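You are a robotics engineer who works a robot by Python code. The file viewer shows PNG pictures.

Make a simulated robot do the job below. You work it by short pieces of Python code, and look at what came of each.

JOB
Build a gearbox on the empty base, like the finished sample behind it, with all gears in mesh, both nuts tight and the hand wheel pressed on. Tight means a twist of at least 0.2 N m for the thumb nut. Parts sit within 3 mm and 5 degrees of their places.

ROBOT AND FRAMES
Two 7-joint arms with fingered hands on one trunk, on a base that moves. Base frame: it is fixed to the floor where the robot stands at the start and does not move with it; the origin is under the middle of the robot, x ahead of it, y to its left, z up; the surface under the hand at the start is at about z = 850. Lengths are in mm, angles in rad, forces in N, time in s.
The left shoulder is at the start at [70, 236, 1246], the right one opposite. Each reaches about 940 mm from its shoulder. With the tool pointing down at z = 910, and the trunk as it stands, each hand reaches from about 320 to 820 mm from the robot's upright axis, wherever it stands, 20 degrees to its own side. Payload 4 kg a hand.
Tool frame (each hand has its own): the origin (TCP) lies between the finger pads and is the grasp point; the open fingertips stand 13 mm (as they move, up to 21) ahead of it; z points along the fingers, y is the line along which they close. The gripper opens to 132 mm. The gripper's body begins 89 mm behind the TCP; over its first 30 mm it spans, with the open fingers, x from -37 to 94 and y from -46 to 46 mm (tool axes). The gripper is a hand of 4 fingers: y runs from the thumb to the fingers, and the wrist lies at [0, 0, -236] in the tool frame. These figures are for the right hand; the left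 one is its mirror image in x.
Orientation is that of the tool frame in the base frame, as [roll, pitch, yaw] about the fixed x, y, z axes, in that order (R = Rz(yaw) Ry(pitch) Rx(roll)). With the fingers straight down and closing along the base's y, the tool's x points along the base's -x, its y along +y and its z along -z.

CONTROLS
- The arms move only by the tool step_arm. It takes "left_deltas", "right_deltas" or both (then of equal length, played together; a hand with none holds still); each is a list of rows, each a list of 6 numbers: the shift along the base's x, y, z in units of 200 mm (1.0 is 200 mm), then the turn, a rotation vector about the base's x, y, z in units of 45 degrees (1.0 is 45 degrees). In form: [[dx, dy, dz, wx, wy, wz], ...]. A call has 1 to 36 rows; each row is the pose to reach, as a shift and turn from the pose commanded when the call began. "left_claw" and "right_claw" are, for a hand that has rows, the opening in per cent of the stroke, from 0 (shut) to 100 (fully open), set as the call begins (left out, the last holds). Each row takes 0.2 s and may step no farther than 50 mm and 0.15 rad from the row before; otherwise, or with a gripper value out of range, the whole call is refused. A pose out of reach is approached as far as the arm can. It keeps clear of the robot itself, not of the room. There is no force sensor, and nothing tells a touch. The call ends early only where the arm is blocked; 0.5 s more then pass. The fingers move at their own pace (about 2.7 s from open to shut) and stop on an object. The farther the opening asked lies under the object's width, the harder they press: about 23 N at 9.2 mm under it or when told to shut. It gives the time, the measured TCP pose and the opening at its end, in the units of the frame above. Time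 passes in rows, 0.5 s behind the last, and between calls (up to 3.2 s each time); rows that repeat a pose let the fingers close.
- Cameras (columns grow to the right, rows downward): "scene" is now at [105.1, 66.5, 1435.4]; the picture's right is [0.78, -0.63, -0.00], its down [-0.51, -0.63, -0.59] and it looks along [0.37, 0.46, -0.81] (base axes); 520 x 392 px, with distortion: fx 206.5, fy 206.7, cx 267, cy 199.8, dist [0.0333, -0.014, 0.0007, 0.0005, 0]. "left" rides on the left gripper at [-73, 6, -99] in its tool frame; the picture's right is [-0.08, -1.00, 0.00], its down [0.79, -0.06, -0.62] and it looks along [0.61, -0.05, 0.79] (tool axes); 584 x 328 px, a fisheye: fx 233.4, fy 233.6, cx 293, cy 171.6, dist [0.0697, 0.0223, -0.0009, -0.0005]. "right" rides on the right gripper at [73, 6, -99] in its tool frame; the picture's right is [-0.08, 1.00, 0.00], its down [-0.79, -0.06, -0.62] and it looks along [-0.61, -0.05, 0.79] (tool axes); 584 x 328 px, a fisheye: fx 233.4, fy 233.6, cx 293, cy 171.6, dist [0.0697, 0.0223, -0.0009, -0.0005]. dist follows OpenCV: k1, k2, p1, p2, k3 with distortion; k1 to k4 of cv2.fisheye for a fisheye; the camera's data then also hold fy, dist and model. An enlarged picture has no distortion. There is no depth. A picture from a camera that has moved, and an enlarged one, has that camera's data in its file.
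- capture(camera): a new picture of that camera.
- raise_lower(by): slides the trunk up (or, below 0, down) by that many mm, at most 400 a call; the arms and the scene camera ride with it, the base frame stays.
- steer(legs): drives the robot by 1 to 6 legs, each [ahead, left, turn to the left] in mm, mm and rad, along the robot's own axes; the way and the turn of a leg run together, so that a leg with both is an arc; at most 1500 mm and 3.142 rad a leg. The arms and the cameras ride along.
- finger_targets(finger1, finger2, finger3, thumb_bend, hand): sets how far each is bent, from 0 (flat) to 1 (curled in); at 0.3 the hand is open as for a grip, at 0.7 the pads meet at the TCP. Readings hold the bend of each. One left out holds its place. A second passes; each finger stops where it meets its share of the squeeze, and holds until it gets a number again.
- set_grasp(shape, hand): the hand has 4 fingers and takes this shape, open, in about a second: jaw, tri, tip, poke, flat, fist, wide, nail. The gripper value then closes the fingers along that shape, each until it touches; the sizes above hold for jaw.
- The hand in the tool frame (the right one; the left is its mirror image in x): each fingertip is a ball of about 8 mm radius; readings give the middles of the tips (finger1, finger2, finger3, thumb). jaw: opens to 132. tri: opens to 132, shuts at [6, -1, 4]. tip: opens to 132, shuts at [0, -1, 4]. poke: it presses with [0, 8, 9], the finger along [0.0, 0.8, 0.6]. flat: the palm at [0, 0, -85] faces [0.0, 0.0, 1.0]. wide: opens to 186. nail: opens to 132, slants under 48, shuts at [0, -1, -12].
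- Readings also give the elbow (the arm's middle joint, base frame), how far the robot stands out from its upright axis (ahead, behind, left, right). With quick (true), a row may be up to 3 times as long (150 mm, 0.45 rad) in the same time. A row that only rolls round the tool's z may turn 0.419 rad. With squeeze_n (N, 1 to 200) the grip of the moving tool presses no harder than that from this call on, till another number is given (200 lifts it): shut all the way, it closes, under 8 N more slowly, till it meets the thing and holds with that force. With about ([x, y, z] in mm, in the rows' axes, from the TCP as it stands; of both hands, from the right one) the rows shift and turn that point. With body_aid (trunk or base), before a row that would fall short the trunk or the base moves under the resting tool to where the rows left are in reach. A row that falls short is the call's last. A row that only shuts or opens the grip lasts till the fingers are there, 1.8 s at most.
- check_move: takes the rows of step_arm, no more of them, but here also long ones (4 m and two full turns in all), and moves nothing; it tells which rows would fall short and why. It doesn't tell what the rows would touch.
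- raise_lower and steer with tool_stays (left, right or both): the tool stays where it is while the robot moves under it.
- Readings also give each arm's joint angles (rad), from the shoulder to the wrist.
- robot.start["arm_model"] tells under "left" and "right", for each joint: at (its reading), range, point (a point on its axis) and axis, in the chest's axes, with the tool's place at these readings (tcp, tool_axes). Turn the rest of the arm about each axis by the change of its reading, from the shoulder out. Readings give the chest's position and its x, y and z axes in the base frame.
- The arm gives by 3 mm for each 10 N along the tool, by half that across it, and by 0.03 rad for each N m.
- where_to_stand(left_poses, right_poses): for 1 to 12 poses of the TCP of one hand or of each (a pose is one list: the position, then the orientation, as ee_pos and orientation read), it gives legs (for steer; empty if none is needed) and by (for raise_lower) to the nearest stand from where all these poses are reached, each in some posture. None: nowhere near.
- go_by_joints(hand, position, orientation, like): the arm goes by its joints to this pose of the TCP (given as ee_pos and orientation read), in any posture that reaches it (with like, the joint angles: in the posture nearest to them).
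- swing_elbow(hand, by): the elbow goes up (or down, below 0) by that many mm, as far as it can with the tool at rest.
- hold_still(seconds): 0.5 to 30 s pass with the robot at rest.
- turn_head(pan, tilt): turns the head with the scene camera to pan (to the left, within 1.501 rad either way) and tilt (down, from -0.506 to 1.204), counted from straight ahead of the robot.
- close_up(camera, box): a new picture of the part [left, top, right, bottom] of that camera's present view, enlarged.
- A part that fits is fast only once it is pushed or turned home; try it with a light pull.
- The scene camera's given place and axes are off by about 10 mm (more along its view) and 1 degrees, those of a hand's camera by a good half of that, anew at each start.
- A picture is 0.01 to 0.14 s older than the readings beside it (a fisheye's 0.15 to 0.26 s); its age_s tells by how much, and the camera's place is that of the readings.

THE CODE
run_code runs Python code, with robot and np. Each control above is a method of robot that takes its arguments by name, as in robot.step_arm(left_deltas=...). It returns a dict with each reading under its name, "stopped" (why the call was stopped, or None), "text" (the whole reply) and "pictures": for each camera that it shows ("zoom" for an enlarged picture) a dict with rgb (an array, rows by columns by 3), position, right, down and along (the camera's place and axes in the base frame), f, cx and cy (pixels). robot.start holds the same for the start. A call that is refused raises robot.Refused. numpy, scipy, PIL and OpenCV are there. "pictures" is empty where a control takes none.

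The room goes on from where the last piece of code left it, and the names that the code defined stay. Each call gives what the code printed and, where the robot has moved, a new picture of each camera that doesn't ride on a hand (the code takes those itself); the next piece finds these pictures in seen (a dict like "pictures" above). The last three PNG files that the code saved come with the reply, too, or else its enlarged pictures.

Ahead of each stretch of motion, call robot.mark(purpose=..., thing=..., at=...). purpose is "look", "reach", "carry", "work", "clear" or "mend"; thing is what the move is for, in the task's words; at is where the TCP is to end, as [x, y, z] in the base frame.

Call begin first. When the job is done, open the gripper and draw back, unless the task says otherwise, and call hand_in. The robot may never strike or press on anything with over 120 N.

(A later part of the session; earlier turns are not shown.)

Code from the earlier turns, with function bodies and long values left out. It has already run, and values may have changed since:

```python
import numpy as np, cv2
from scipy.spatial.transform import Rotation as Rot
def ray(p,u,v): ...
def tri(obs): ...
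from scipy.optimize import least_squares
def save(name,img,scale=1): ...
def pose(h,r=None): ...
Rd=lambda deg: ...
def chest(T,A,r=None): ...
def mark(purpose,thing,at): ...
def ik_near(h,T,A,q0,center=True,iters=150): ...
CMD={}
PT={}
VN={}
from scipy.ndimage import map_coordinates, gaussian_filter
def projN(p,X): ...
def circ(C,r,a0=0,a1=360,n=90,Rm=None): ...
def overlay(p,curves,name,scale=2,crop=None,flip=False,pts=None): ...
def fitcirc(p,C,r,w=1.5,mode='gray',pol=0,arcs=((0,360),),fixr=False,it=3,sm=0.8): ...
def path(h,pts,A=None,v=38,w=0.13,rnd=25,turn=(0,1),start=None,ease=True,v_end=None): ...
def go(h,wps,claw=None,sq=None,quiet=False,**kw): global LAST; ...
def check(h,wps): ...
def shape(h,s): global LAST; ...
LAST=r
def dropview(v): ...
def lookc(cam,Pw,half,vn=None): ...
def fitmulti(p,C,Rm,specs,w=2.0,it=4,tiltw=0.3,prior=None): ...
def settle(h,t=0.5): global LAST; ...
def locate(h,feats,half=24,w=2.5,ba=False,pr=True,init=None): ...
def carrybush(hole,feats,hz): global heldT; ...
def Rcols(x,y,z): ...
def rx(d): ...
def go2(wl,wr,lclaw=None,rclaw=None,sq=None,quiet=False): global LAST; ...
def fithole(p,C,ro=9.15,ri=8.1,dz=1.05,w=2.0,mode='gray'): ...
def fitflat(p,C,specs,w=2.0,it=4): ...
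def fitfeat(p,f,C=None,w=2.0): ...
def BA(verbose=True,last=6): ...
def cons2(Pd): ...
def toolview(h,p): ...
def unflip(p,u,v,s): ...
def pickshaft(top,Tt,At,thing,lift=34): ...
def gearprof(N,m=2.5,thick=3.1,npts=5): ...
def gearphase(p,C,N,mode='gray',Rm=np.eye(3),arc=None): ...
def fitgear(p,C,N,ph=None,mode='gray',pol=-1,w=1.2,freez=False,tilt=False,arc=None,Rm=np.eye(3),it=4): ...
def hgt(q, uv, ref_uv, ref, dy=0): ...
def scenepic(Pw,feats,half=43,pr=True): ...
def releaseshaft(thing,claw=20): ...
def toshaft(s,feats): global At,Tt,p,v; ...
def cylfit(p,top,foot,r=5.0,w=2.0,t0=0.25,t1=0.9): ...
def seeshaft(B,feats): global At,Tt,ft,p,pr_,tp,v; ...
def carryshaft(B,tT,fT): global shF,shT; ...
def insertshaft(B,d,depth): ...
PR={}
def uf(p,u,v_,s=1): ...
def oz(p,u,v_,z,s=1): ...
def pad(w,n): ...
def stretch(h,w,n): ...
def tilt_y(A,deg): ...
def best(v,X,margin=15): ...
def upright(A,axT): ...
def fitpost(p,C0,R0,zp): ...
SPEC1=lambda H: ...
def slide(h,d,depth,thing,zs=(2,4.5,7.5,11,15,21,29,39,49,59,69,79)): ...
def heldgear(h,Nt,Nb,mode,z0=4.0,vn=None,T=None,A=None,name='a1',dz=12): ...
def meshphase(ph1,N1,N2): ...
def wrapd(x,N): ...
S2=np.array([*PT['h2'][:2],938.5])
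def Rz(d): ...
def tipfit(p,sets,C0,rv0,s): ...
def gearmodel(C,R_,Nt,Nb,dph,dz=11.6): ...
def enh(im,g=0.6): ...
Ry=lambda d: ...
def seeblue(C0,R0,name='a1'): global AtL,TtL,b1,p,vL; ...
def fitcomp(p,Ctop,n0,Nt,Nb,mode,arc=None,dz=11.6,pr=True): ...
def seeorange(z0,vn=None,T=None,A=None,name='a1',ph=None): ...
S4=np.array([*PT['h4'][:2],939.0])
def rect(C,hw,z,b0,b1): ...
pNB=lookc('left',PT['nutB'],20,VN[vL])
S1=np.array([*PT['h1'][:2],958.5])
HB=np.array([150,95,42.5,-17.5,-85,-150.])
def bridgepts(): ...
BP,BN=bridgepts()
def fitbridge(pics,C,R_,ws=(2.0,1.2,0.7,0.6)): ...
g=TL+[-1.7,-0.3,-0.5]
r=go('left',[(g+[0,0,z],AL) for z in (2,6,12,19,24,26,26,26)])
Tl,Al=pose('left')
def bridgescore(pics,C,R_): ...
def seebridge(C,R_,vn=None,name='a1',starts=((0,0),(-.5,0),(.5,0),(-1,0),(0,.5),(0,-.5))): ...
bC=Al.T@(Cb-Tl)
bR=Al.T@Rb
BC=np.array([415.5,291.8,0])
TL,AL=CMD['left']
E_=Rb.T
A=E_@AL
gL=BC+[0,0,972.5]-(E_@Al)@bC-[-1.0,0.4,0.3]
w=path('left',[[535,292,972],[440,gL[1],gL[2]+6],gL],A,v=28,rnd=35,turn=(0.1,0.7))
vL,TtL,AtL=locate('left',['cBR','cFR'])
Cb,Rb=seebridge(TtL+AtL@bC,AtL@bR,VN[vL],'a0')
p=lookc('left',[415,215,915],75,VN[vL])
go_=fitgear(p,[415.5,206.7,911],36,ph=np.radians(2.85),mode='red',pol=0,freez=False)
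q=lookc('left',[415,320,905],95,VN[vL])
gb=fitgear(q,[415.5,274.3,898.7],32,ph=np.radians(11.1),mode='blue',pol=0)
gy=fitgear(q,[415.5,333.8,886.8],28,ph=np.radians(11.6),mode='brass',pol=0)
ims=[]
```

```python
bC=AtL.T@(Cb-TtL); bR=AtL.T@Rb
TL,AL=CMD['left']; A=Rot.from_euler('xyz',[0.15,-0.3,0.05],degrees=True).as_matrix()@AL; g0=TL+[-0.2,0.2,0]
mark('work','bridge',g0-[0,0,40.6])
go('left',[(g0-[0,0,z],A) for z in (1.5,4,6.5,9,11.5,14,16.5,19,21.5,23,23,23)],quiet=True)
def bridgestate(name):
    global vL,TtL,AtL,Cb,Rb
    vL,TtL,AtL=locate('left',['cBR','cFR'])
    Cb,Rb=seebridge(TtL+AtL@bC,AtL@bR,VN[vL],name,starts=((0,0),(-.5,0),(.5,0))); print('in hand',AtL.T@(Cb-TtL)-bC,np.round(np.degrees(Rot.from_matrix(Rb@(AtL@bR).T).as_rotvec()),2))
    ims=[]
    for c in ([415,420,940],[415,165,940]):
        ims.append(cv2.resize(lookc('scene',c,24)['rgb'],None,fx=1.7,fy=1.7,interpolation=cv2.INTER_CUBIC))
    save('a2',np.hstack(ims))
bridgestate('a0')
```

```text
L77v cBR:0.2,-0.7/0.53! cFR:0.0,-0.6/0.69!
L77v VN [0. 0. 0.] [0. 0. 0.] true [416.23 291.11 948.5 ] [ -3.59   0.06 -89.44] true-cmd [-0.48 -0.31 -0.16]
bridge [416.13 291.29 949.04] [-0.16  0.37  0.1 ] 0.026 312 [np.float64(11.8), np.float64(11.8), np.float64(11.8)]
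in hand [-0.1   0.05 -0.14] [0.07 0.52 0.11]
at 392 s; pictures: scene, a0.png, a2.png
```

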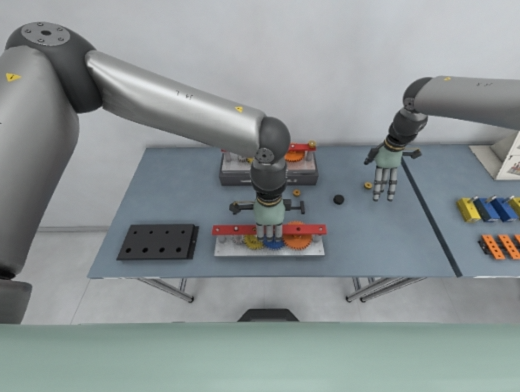

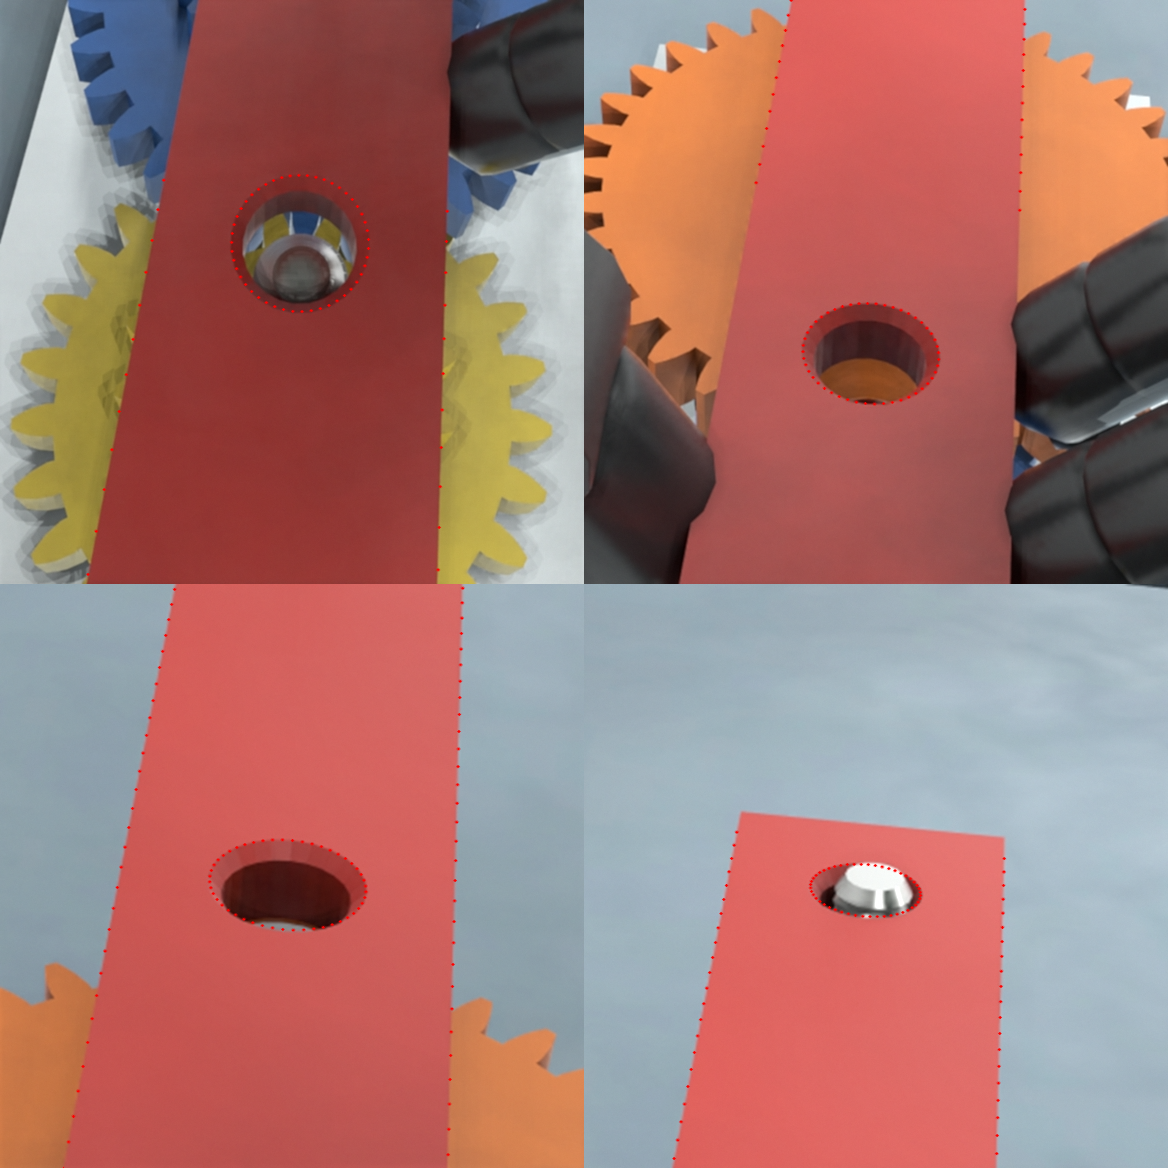

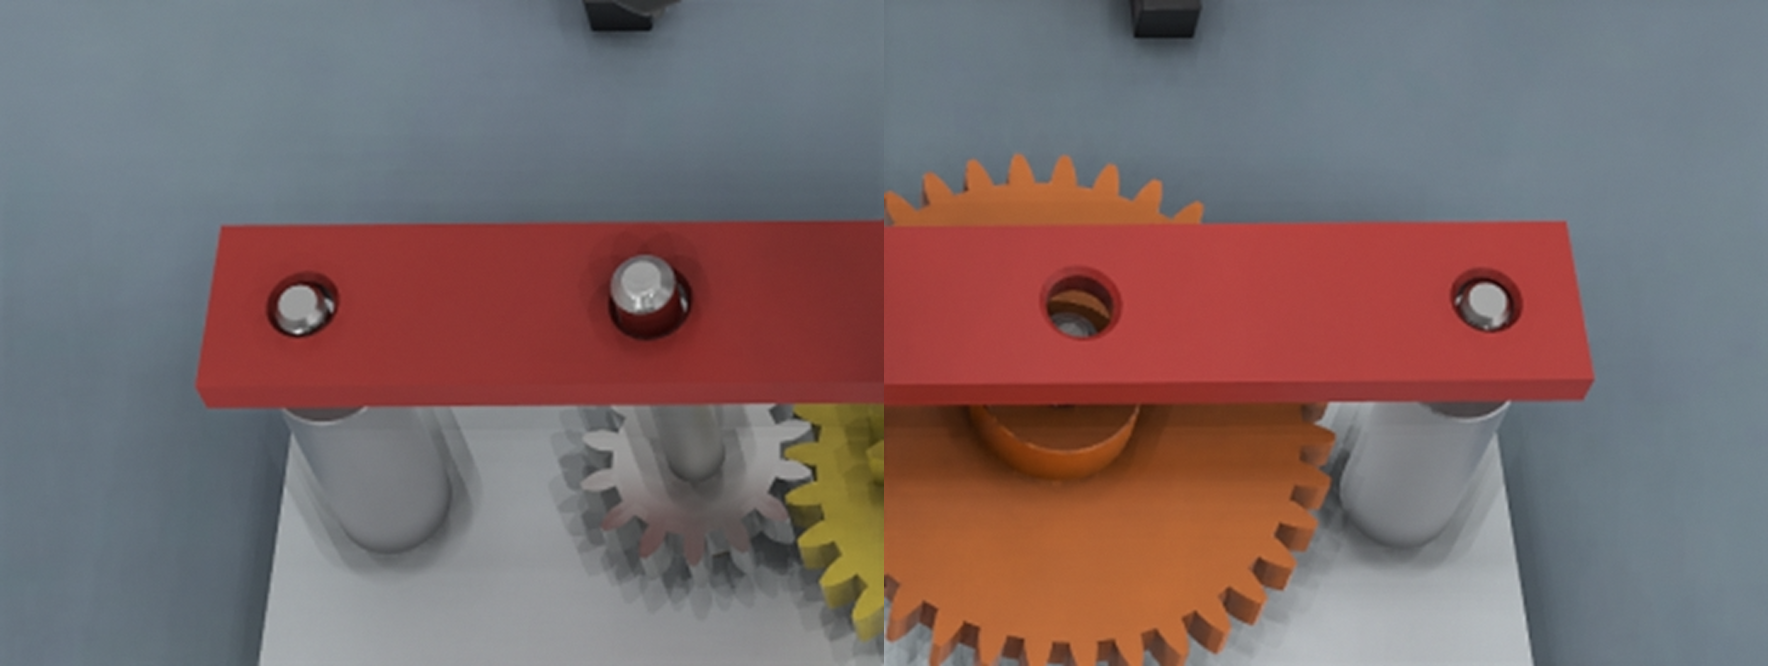

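```python
dropview(vL)
TL,AL=CMD['left']; g0=TL+[-0.5,0.2,0]
r=go('left',[(g0-[0,0,z],AL) for z in (1.2,3,4.8,6.6,8.5,10.5,13,15.5,17,17.8,17.8,17.8)])
Tl,Al=pose('left'); Cb,Rb=seebridge(Tl+Al@bC,Al@bR,None,'a0',starts=((0,0),(-.5,0),(.5,0))); print('in hand',Al.T@(Cb-Tl)-bC)
ims=[]
for c in ([415,420,930],[415,165,930]): ims.append(cv2.resize(lookc('scene',c,24)['rgb'],None,fx=1.7,fy=1.7,interpolation=cv2.INTER_CUBIC))
save('a2',np.hstack(ims))
```

```text
t=394.2 left T=[414.54 290.56 932.9 ] rxyz=[ -3.53   0.17 -89.5 ] gap=23.0 q=[1.696, 0.136, -1.962, 1.906, -1.169, 0.056, 0.183]
    meas-cmd [-1.66 -1.06  2.04] [-0.39  0.12 -0.08]
bridge [414.63 290.87 933.79] [0.08 0.15 0.05] 0.026 319 [np.float64(11.7), np.float64(11.3), np.float64(11.7)]
in hand [-0.22 -0.11 -0.49]
at 394 s; pictures: scene, a0.png, a2.png
```

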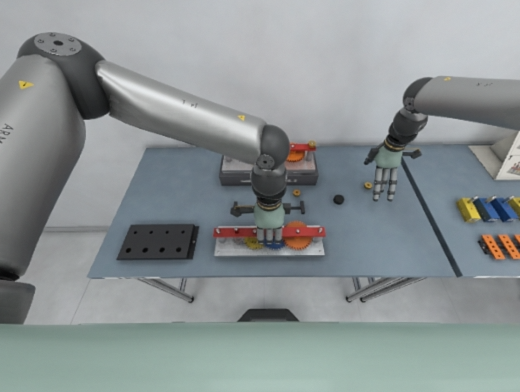

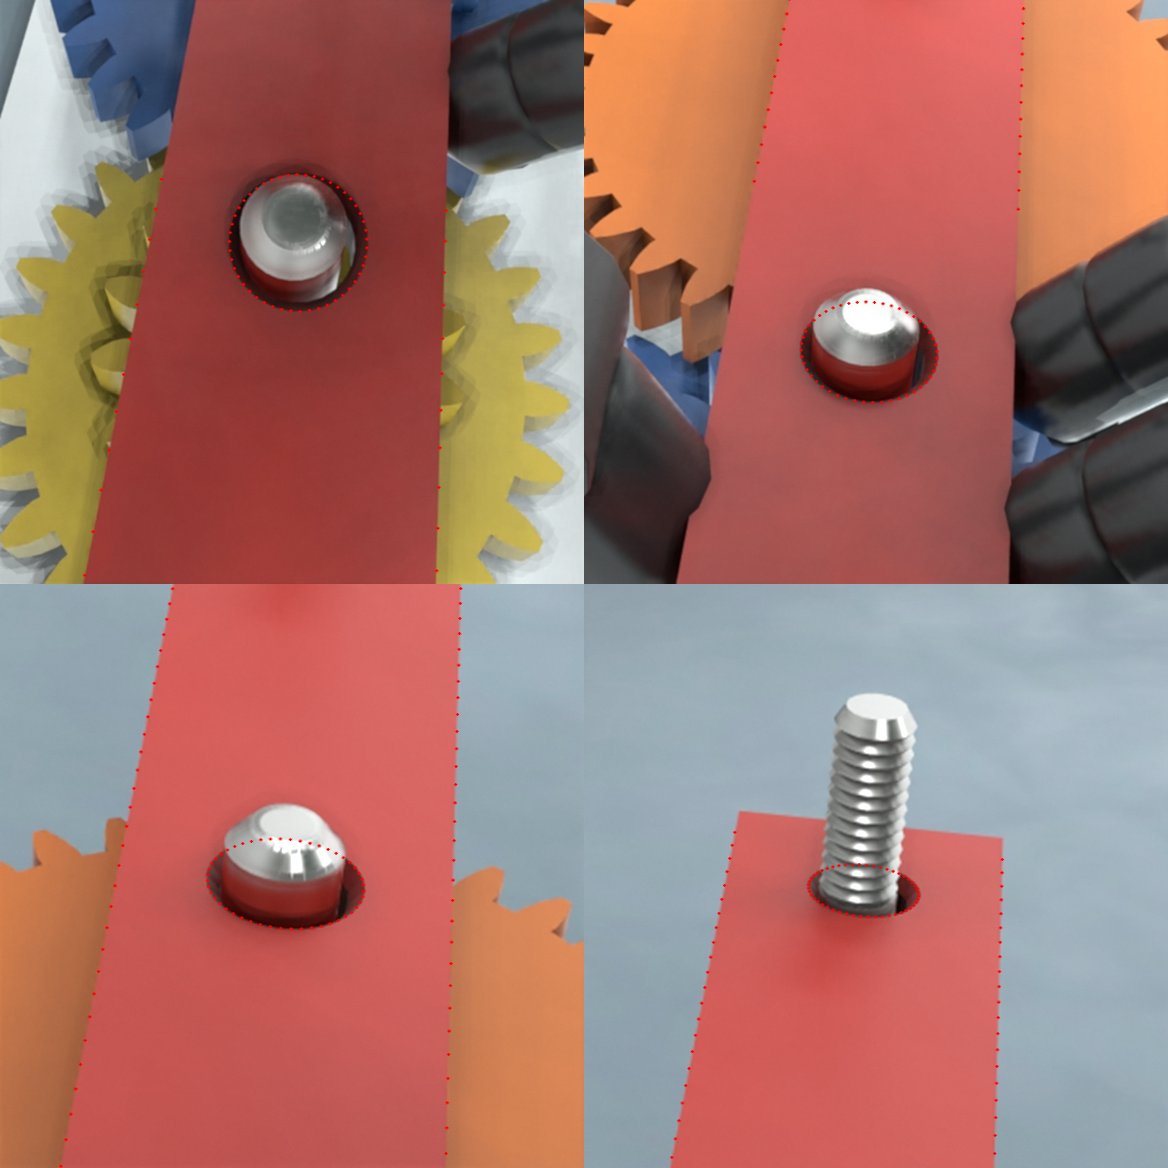

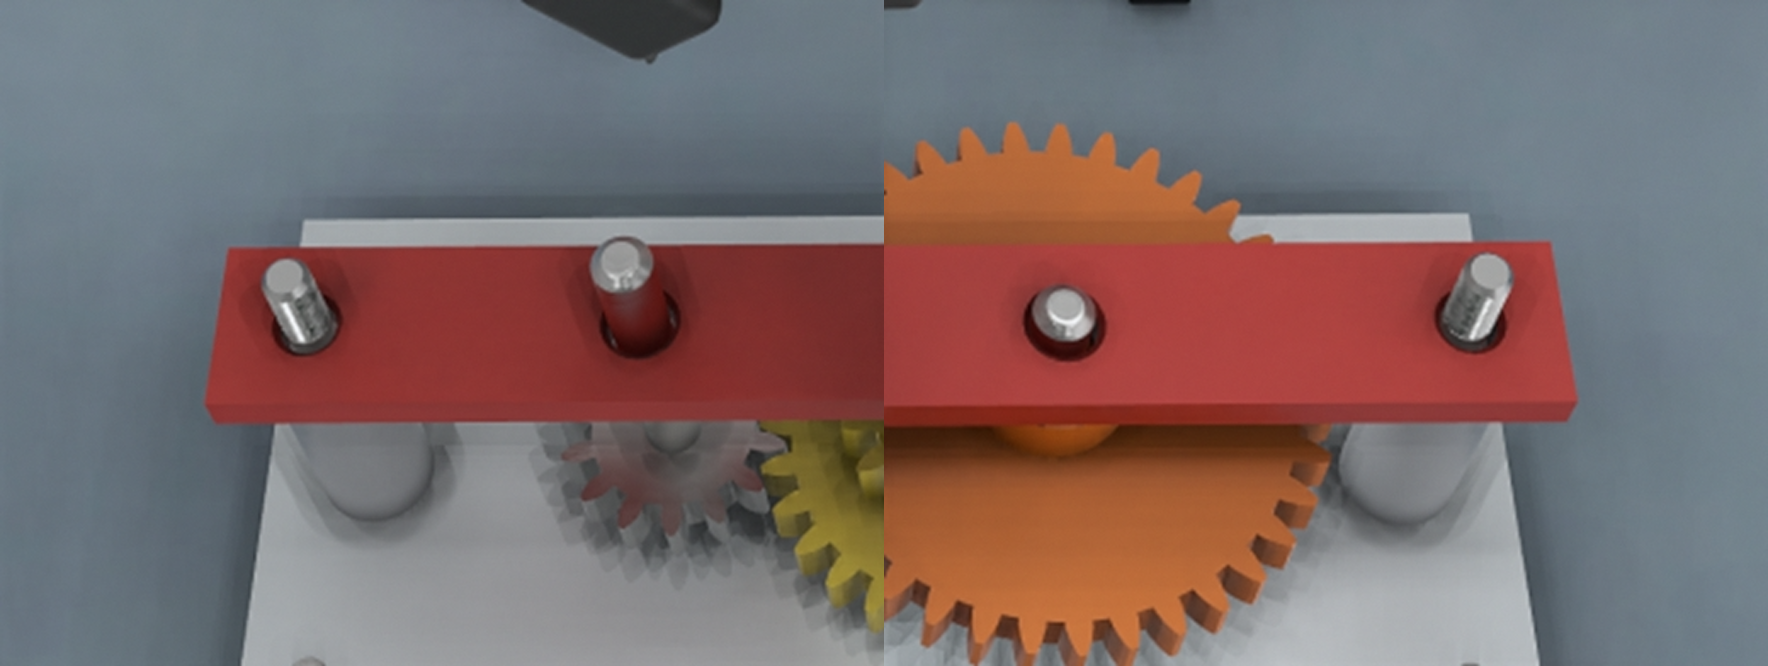

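```python
Tr,Ar=pose('right'); p=lookc('right',PT['nutA'],32)
save('a0',enh(p['rgb'],0.7)[::-1,::-1],1.6)
save('a1',np.hstack([pNB['rgb'][::-1,::-1],PR['nutA']['rgb'][::-1,::-1]]))
q=lookc('right',[580,33,865],28); q2=lookc('scene',[710,400,1010],24); save('a2',np.hstack([cv2.resize(enh(q['rgb'],0.6)[::-1,::-1],(667,667)),cv2.resize(enh(q2['rgb'],0.7),(884,667),interpolation=cv2.INTER_CUBIC)]))
print(Tr)
```

```text
[639.23 -86.53 904.9 ]
at 394 s; pictures: a0.png, a1.png, a2.png
```

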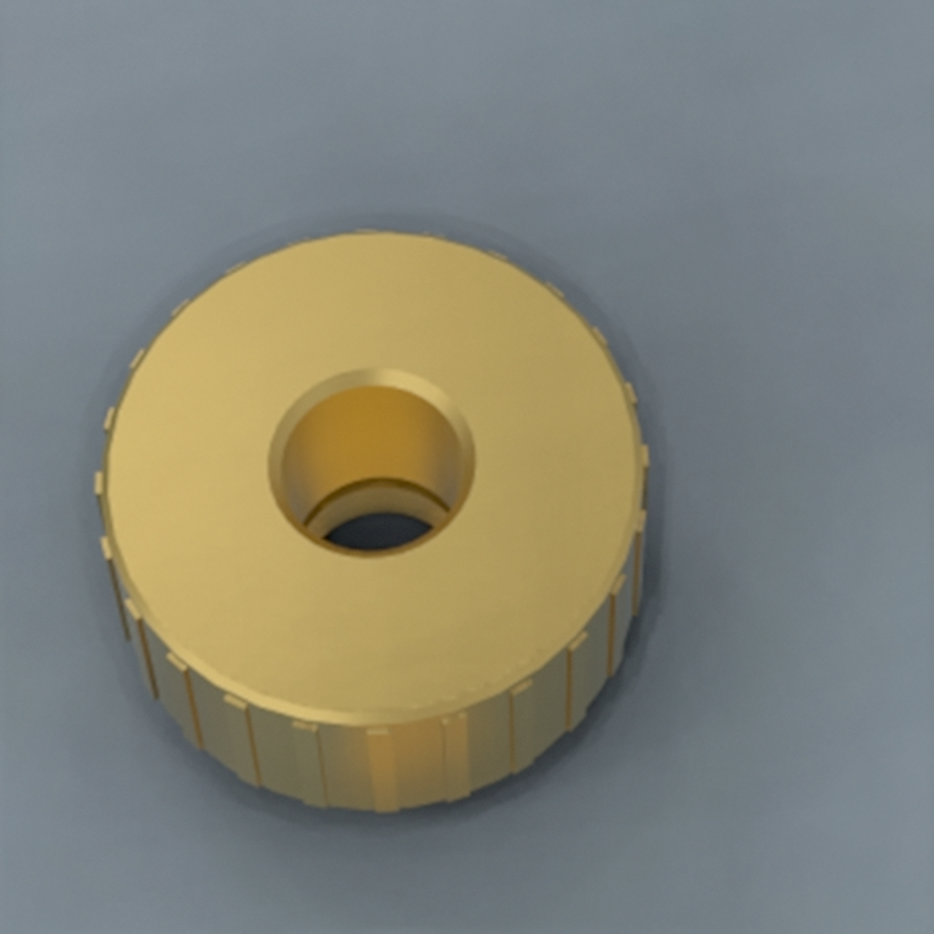

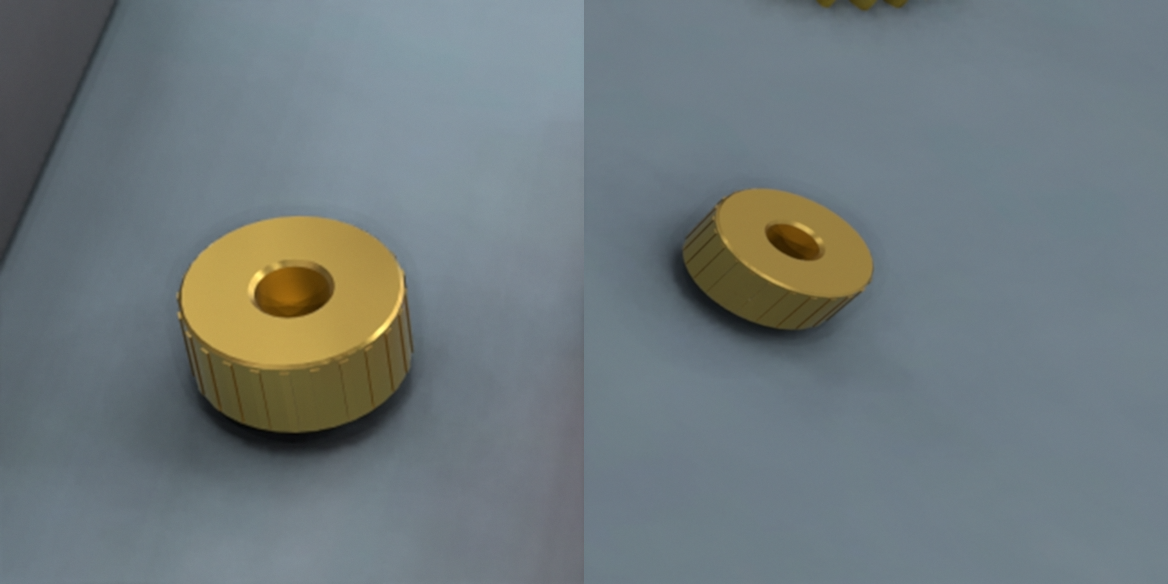

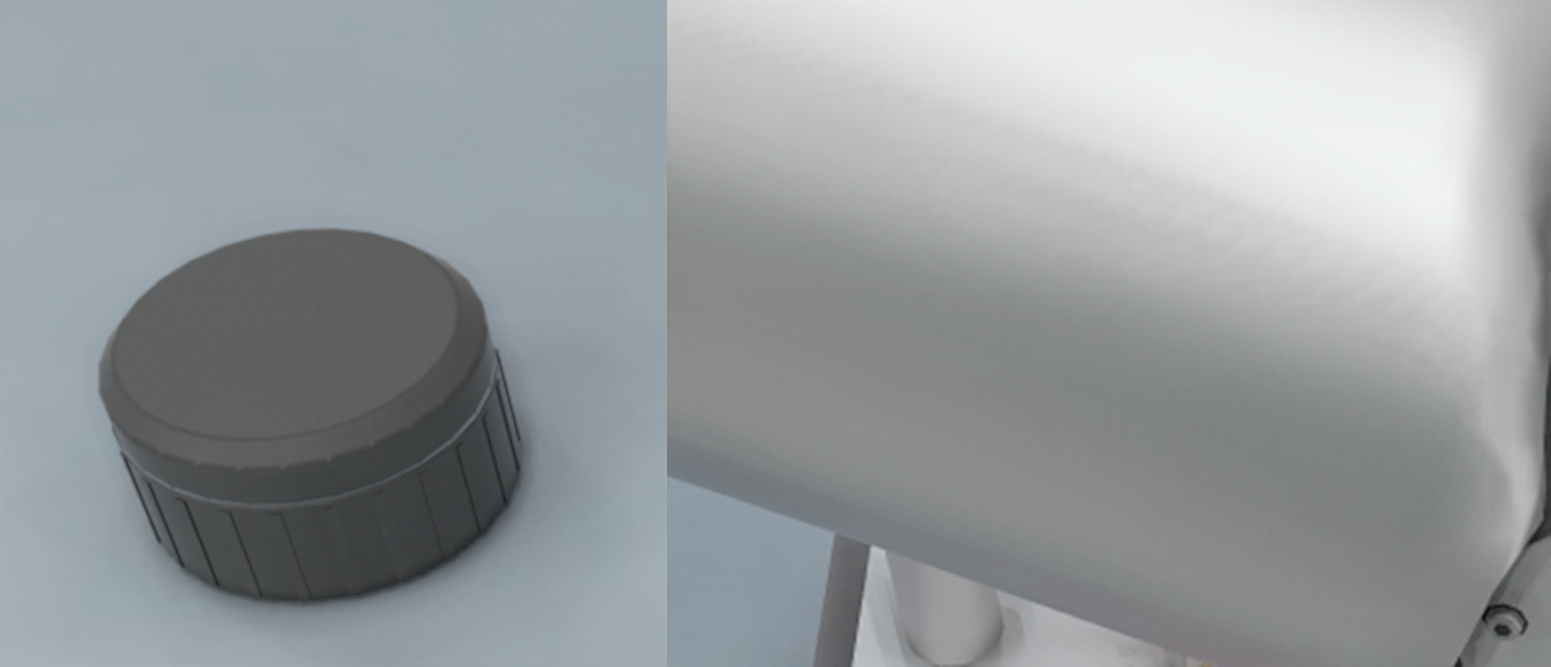

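```python
X,e=tri([uf(p,372,463,1.6),uf(PR['nutA'],795-584,242)]); print(X,e)
for z in (863,865,867):
    c=oz(p,372,463,z,1.6); print(z,c,'r top',np.linalg.norm(oz(p,103,470,z,1.6)-oz(p,643,470,z,1.6))/2,'bore',np.linalg.norm(oz(p,282,470,z-1,1.6)-oz(p,462,470,z-1,1.6))/2)
# heights along the near rib and far bore wall
def zon(p,u,v_,s,Cxy,r_,near=True):
    a,b=unflip(p,u,v_,s); o,d=ray(p,(a+.5)/s-.5,(b+.5)/s-.5); e=o[:2]-Cxy; A_=d[:2]@d[:2]; B_=e@d[:2]; t=(-B_+(-1 if near else 1)*np.sqrt(B_**2-A_*(e@e-r_**2)))/A_; return o[2]+t*d[2]
c=oz(p,372,463,865,1.6); r_=np.linalg.norm(oz(p,103,470,865,1.6)-oz(p,643,470,865,1.6))/2
print('knurl bottom',zon(p,388,810,1.6,c[:2],r_+.3),'bore step',zon(p,378,480,1.6,c[:2],4.2,False),'bore bottom',zon(p,382,513,1.6,c[:2],4.2,False))
s=667/584
for z in (868,870,872):
    cw=oz(q,286,333,z,s); rw=np.linalg.norm(oz(q,100,385,z-2,s)-oz(q,487,320,z-2,s))/2; print(z,cw,rw,zon(q,300,600,s,cw[:2],rw+.3))
```

```text
[635.57 -89.18 867.13] [0.2, 0.2]
863 [635.49 -86.86 863.  ] r top 12.89356063629679 bore 4.328093359190876
865 [635.52 -87.88 865.  ] r top 12.712233755078508 bore 4.267650804765174
867 [635.54 -88.89 867.  ] r top 12.530906873860225 bore 4.207208250339474
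knurl bottom 855.2174571365556 bore step 854.8176438637009 bore bottom 851.0934692484165
868 [575.14  31.52 868.  ] 17.60375218669296 851.5081317147241
870 [576.05  28.74 870.  ] 17.350849148305333 853.7558433889969
872 [576.95  25.96 872.  ] 17.0979461099177 856.0035544372761
at 394 s; pictures: none, as the robot has not moved
```

```python
PT['nutA']=np.array([635.5,-87.9,865.]); PT['wheel']=np.array([575.1,31.5,868.]); PT['nutB']=np.array([605.6,187.1,865.])
TL,AL=CMD['left']; mark('clear','bridge',TL+[0,0,40])
go('left',[(TL+[0,0,.8],AL),(TL+[0,0,1.6],AL),(TL+[0,0,3],AL)],claw=32,quiet=True)
A=Rd(-10); gL=np.array([606.5,187,915]); mark('reach','thumb nut',gL)
w=path('left',[[TL[0],TL[1],975],[585,198,965],gL],A,v=36,rnd=25,turn=(0.15,0.75)); print(len(w),check('left',w).split('\n')[0])
go('left',w,quiet=True); shape('left','tip'); shape('right','tip')
NUT=[(-0.3,12.75,((-100,100),),'brass',-1),(0,4.95,((-70,70),),'gray',0),(-9.8,12.9,((125,235),),'brass',-1)]
def seenut(h,C0,name,half=38,tiltw=50,vn=None,R0=np.eye(3),w=2.5,spec=None):
    T_,A_=pose(h); p=lookc(h,C0,half,vn)
    Cb,rb,e_,E=fitcirc(p,C0,12.75,w=4.5,mode='brass',pol=-1,fixr=True,it=5,arcs=((lambda a:((a-100,a+100),))(np.degrees(np.arctan2(*(C0-p['position'])[1::-1])))))
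    C,R_,res,E=fitmulti(p,Cb,R0,spec or NUT,w=1.2,tiltw=tiltw,it=5)
    print(h,'nut',C,'tool',A_.T@(C-T_),np.round(R_[:,2],3),res)
    overlay(p,[circ(C,12.4,Rm=R_),circ(C,4.95,Rm=R_),circ(C-9.8*R_[:,2],12.9,Rm=R_)],name,1.3,flip=True); return C,R_
CL,_=seenut('left',PT['nutB'],'a0'); CR,_=seenut('right',PT['nutA'],'a1')
```

```text
16 every row is in reach
[[-22.4, 97.2, -7.7], [0.5, 73.2, 6.1], [23.2, 95.0, -5.8], [-0.2, -73.2, 5.4]] [0.08, 0.3, 0.1, 0.31] 132.1
[[22.4, 102.4, -13.1], [0.5, 73.9, 6.0], [-23.3, 101.6, -11.9], [0.7, -76.7, 4.7]] [0.02, 0.3, 0.02, 0.29] 132.1
left nut [602.37 185.52 868.42] tool [-1.89  1.05 46.57] [-0.2   0.    0.98] [(0.02, 0.12), (-0.04, 0.14), (-0.02, 0.1)]
right nut [635.34 -88.22 865.86] tool [ 1.74  4.13 39.03] [0.   0.01 1.  ] [(-0.02, 0.12), (0.02, 0.03), (-0.0, 0.07)]
at 402 s; pictures: scene, a0.png, a1.png
```

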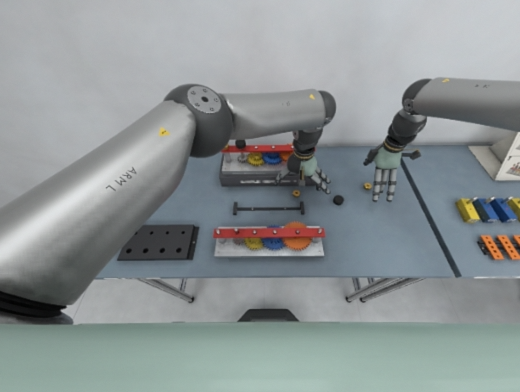

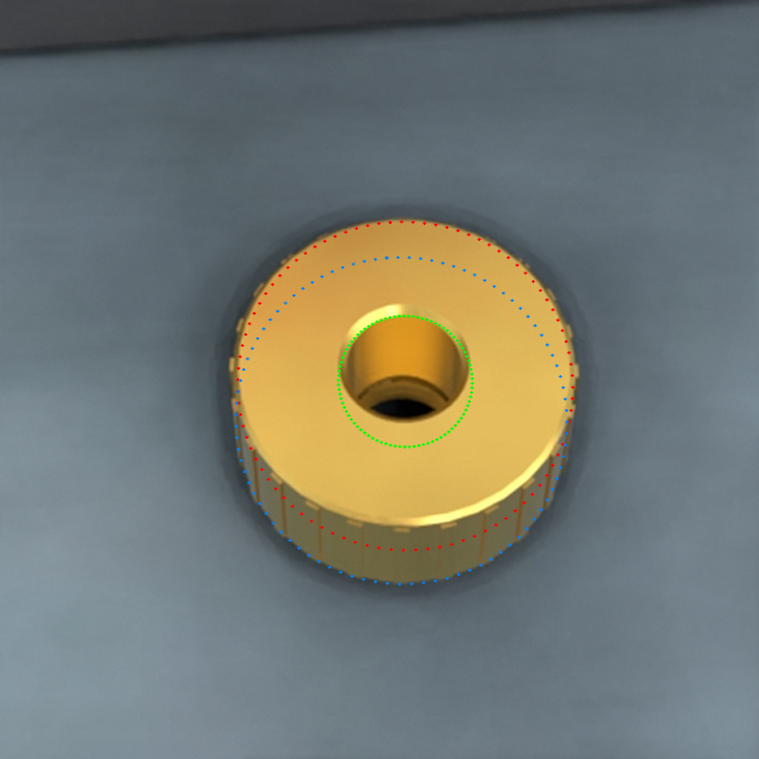

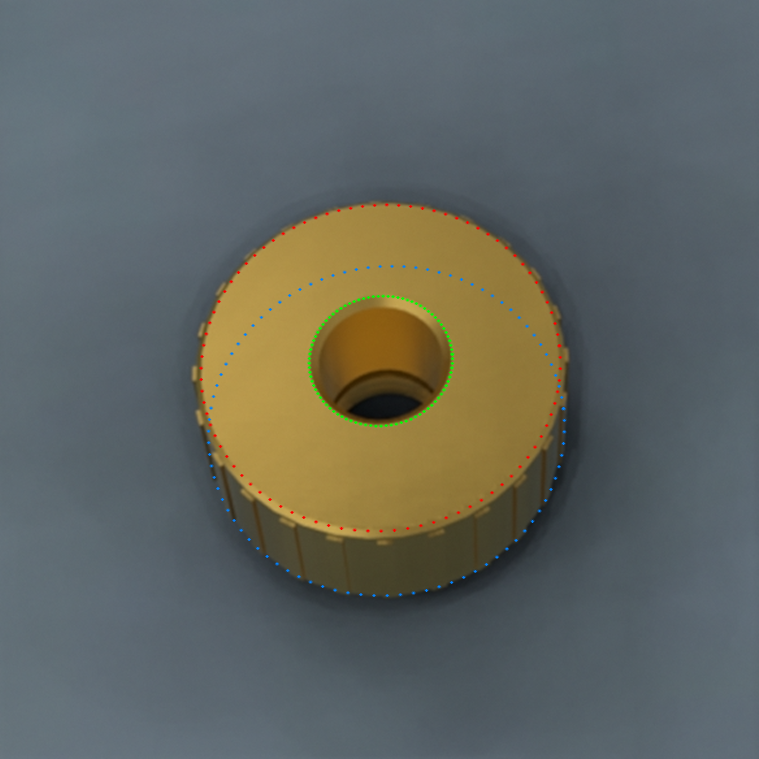

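```python
SIL=[NUT[0],NUT[2]]
CL,_=seenut('left',PT['nutB'],'a0',tiltw=5000,spec=SIL); CR,_=seenut('right',PT['nutA'],'a1',tiltw=5000,spec=SIL)
W_={}
for h,C in (('left',CL),('right',CR)):
    T_,A_=pose(h); T0,A0=CMD[h]; d=C-T_-A_@np.array([0,0,0]); g=T0+d+[0,0,3+4.5]; H=T0[2]-g[2]
    W_[h]=[(np.r_[T0[:2]+d[:2]*min(1,(i+1)/5),g[2]+H*f],A0) for i,f in enumerate((.98,.93,.85,.75,.63,.5,.37,.25,.14,.06,.015,0,0,0))]
mark('reach','thumb nuts',W_['left'][-1][0]); r=go2(W_['left'],W_['right'],lclaw=28,rclaw=28)
for h,nm in (('left','a0'),('right','a1')):
    T_,A_=pose(h); C,_=seenut(h,T_-[0,0,7.5],nm,half=62,tiltw=5000,spec=SIL); print(r[h+'_fingertips'][1::2])
    if h=='left': CL=C
    else: CR=C
```

```text
left nut [603.99 185.44 867.88] tool [-0.29  0.85 47.12] [-0. -0.  1.] [(0.0, 0.13), (-0.01, 0.06)]
right nut [635.35 -88.25 865.78] tool [ 1.77  4.12 39.11] [ 0. -0.  1.] [(-0.01, 0.11), (-0.02, 0.07)]
t=405.1 left T=[605.74 186.22 876.3 ] rxyz=[-0.15 -0.34 -9.97] gap=37.1 q=[1.482, -0.386, -2.155, 0.644, -1.14, 0.372, 0.967]
t=405.1 right T=[635.1  -89.03 874.7 ] rxyz=[  0.09   0.17 -90.19] gap=38.2 q=[1.611, 0.679, -2.187, 1.154, -1.028, 0.253, -1.033]
    meas-cmd [-0.59  0.18  0.92] [-1.34  0.6   1.32]
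left nut [604.7  186.82 866.58] tool [-1.18 -0.44  9.72] [-0. -0.  1.] [(-0.0, 0.1), (0.0, 0.05)]
[[0.6, 25.3, 4.9], [-0.3, -28.9, 3.3]]
right nut [636.1  -89.31 866.46] tool [ 0.3  -0.99  8.24] [ 0. -0.  1.] [(-0.0, 0.08), (-0.01, 0.05)]
[[-0.4, 26.6, 5.0], [0.0, -27.7, 3.6]]
at 405 s; pictures: scene, a0.png, a1.png
```

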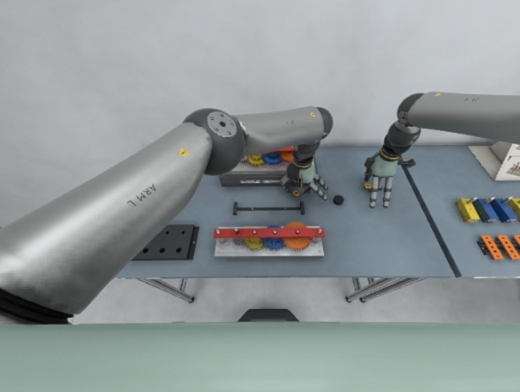

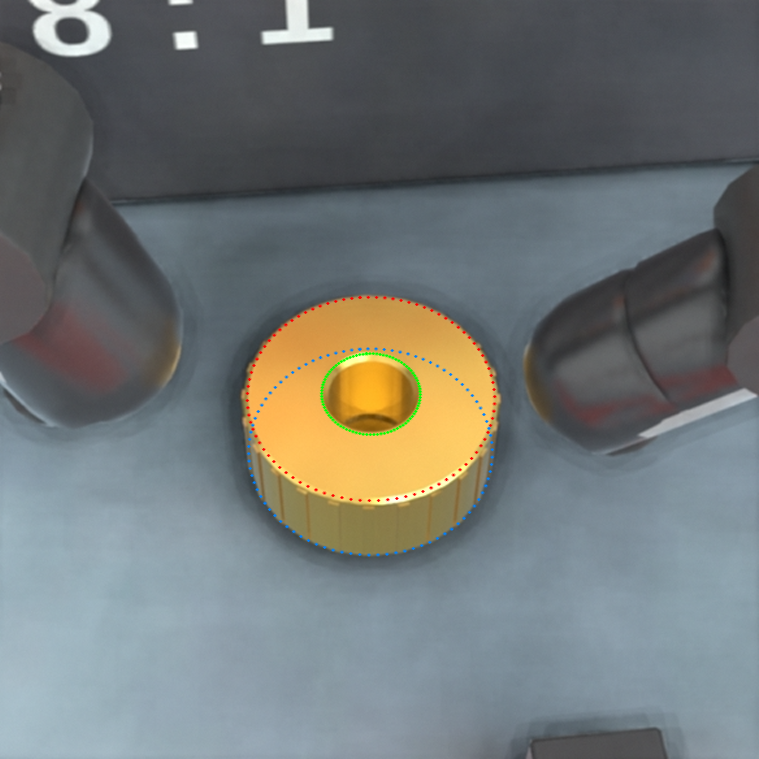

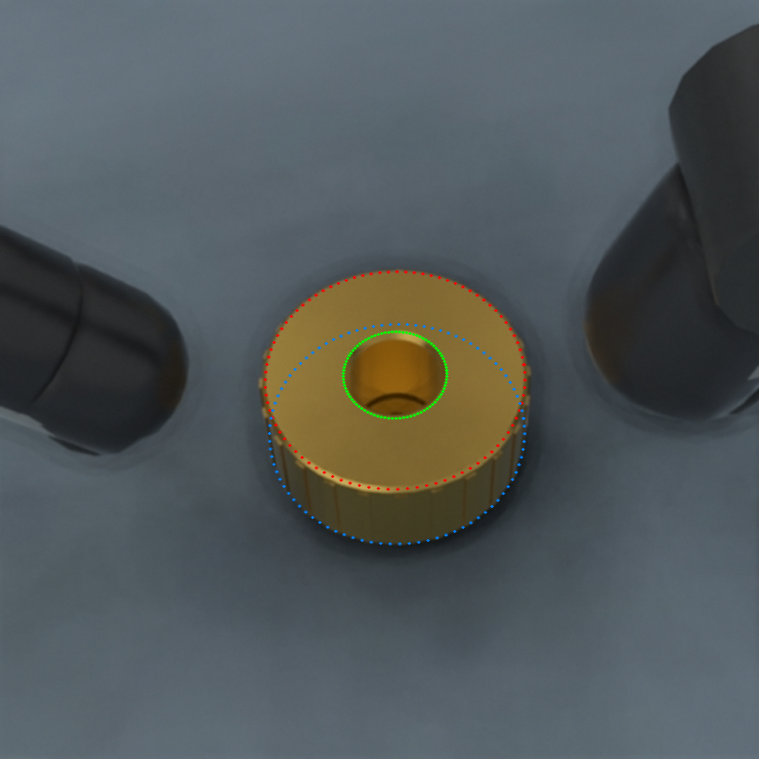

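```python
TL,AL=CMD['left']; TR,AR=CMD['right']; dl=AL@np.array([-0.4,1.3,0]); dr=AR@np.array([-0.4,-0.9,0])
go2([(TL+dl-[0,0,z],AL) for z in (2,5,7.4,8.3)],[(TR+dr-[0,0,z],AR) for z in (1.6,4,6.1,6.9)],quiet=True)
TL,AL=CMD['left']; TR,AR=CMD['right']
r=go2([(TL,AL)]*5,[(TR,AR)]*5,lclaw=0,rclaw=0,sq=8)
NS=[(-0.3,12.75,((-55,55),),'brass',-1),(-9.8,12.9,((130,230),),'brass',-1),(0,4.95,((100,260),),'gray',0)]
def nutinhand(h,name,z0=2.0,tiltw=3):
    T_,A_=pose(h); C0=T_+A_@np.array([0,-0.3,z0]); p=lookc(h,C0,50)
    Cb,rb,e_,E=fitcirc(p,C0,4.95,w=2.2,mode='gray',pol=0,fixr=True,it=4)
    C,R_,res,E=fitmulti(p,Cb,np.eye(3),NS,w=1.5,tiltw=tiltw,it=5,prior=(C0[2],0.3))
    print(h,'tool',A_.T@(C-T_),'axis',np.round(R_[:,2],3),res,LAST[h+'_fingertips'][1::2])
    overlay(p,[circ(C,12.4,Rm=R_),circ(C,4.95,Rm=R_),circ(C-9.8*R_[:,2],12.9,Rm=R_)],name,1.4,flip=True); return A_.T@(C-T_),A_.T@R_[:,2]
nL=nutinhand('left','a0'); nR=nutinhand('right','a1')
```

```text
t=408.5 left T=[604.57 184.89 866.9 ] rxyz=[-0.15 -0.34 -9.97] gap=20.3 q=[1.463, -0.396, -2.169, 0.623, -1.131, 0.374, 0.963]
t=408.5 right T=[636.3  -88.59 865.7 ] rxyz=[  0.09   0.17 -90.19] gap=22.8 q=[1.593, 0.668, -2.187, 1.133, -1.016, 0.257, -1.037]
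    meas-cmd [-1.14  0.05 -0.18] [-1.04  0.64 -0.78]
left tool [-0.55 -0.93  0.28] axis [ 0.02 -0.01  1.  ] [(-0.0, 0.07), (0.03, 0.05), (-0.04, 0.04)] [[0.1, 16.8, 4.4], [-0.3, -21.3, 4.2]]
right tool [ 0.41  1.39 -0.22] axis [-0.02  0.03  1.  ] [(-0.01, 0.07), (0.02, 0.06), (-0.04, 0.05)] [[0.2, 19.1, 4.5], [-0.1, -18.3, 2.7]]
at 409 s; pictures: scene, a0.png, a1.png
```

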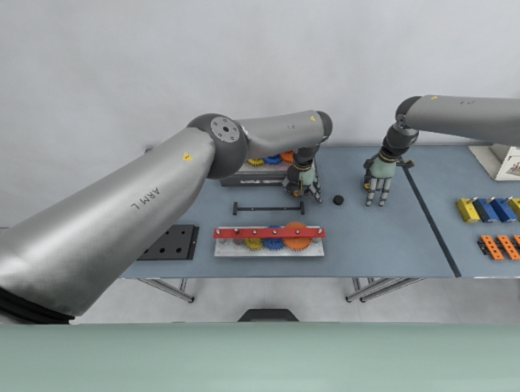

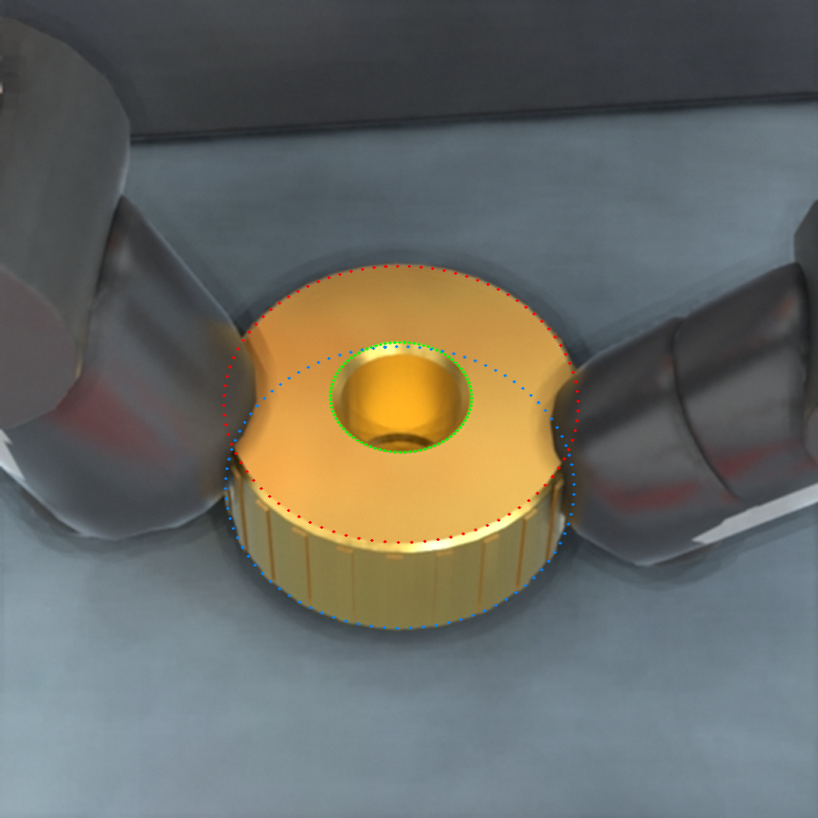

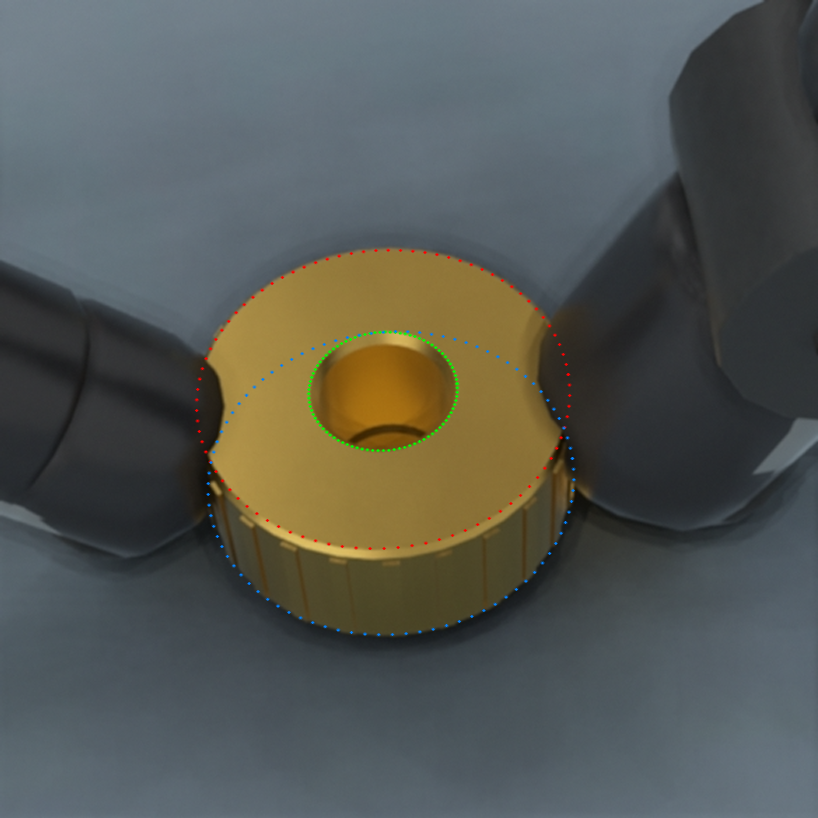

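```python
TL,AL=CMD['left']; TR,AR=CMD['right']; mark('carry','thumb nuts',TL+[0,0,28]); zs=(2,6,12,19,25,28,28,28)
r=go2([(TL+[0,0,z],AL) for z in zs],[(TR+[0,0,z],AR) for z in zs])
nL=nutinhand('left','a0',z0=1); nR=nutinhand('right','a1',z0=1)
for h,st_ in (('left','stL'),('right','stR')):
    q0=LAST[h+'_joint angles']
    for ps_ in (-90,0,50,70):
        q0,e,m,el=ik_near(h,*chest(PT[st_]+[0,0,15],Rd(ps_)),q0); print(h,ps_,np.round(q0,2),round(e,1),round(m,2))
```

```text
t=410.3 left T=[604.17 184.74 894.2 ] rxyz=[-0.15 -0.34 -9.97] gap=20.3 q=[1.522, -0.356, -2.108, 0.71, -1.169, 0.349, 0.979]
t=410.3 right T=[636.74 -87.15 895.6 ] rxyz=[ -0.03   0.17 -90.19] gap=22.8 q=[1.649, 0.688, -2.176, 1.173, -1.066, 0.26, -1.035]
    meas-cmd [-1.53 -0.09 -0.88] [-0.6   2.09  1.12]
left tool [-0.65 -0.92  0.12] axis [ 0.04 -0.01  1.  ] [(-0.0, 0.09), (0.03, 0.06), (-0.03, 0.03)] [[0.1, 16.8, 4.4], [-0.3, -21.3, 4.2]]
right tool [ 0.3   1.4  -0.14] axis [-0.02  0.03  1.  ] [(-0.01, 0.06), (0.02, 0.07), (-0.02, 0.04)] [[0.2, 19.1, 4.5], [-0.1, -18.3, 2.7]]
left -90 [ 1.9   0.56 -2.15  2.23 -1.08 -0.02  0.02] 0.0 0.28
left 0 [ 1.9   0.56 -2.15  2.23 -1.08 -0.02  1.59] 0.0 0.28
left 50 [ 1.9   0.56 -2.15  2.23 -1.09 -0.02  2.47] 0.0 0.28
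left 70 [ 1.89  0.56 -2.13  2.23 -1.1  -0.02  2.81] 0.0 0.28
right -90 [ 1.91  0.57 -2.16  2.24 -1.09 -0.02  0.01] 0.0 0.27
right 0 [ 1.91  0.57 -2.16  2.24 -1.09 -0.02 -1.56] 0.0 0.27
right 50 [ 1.91  0.57 -2.16  2.24 -1.09 -0.02 -2.43] 0.0 0.27
right 70 [ 1.92  0.56 -2.17  2.24 -1.08 -0.01 -2.78] 0.0 0.27
at 410 s; pictures: scene, a0.png, a1.png
```

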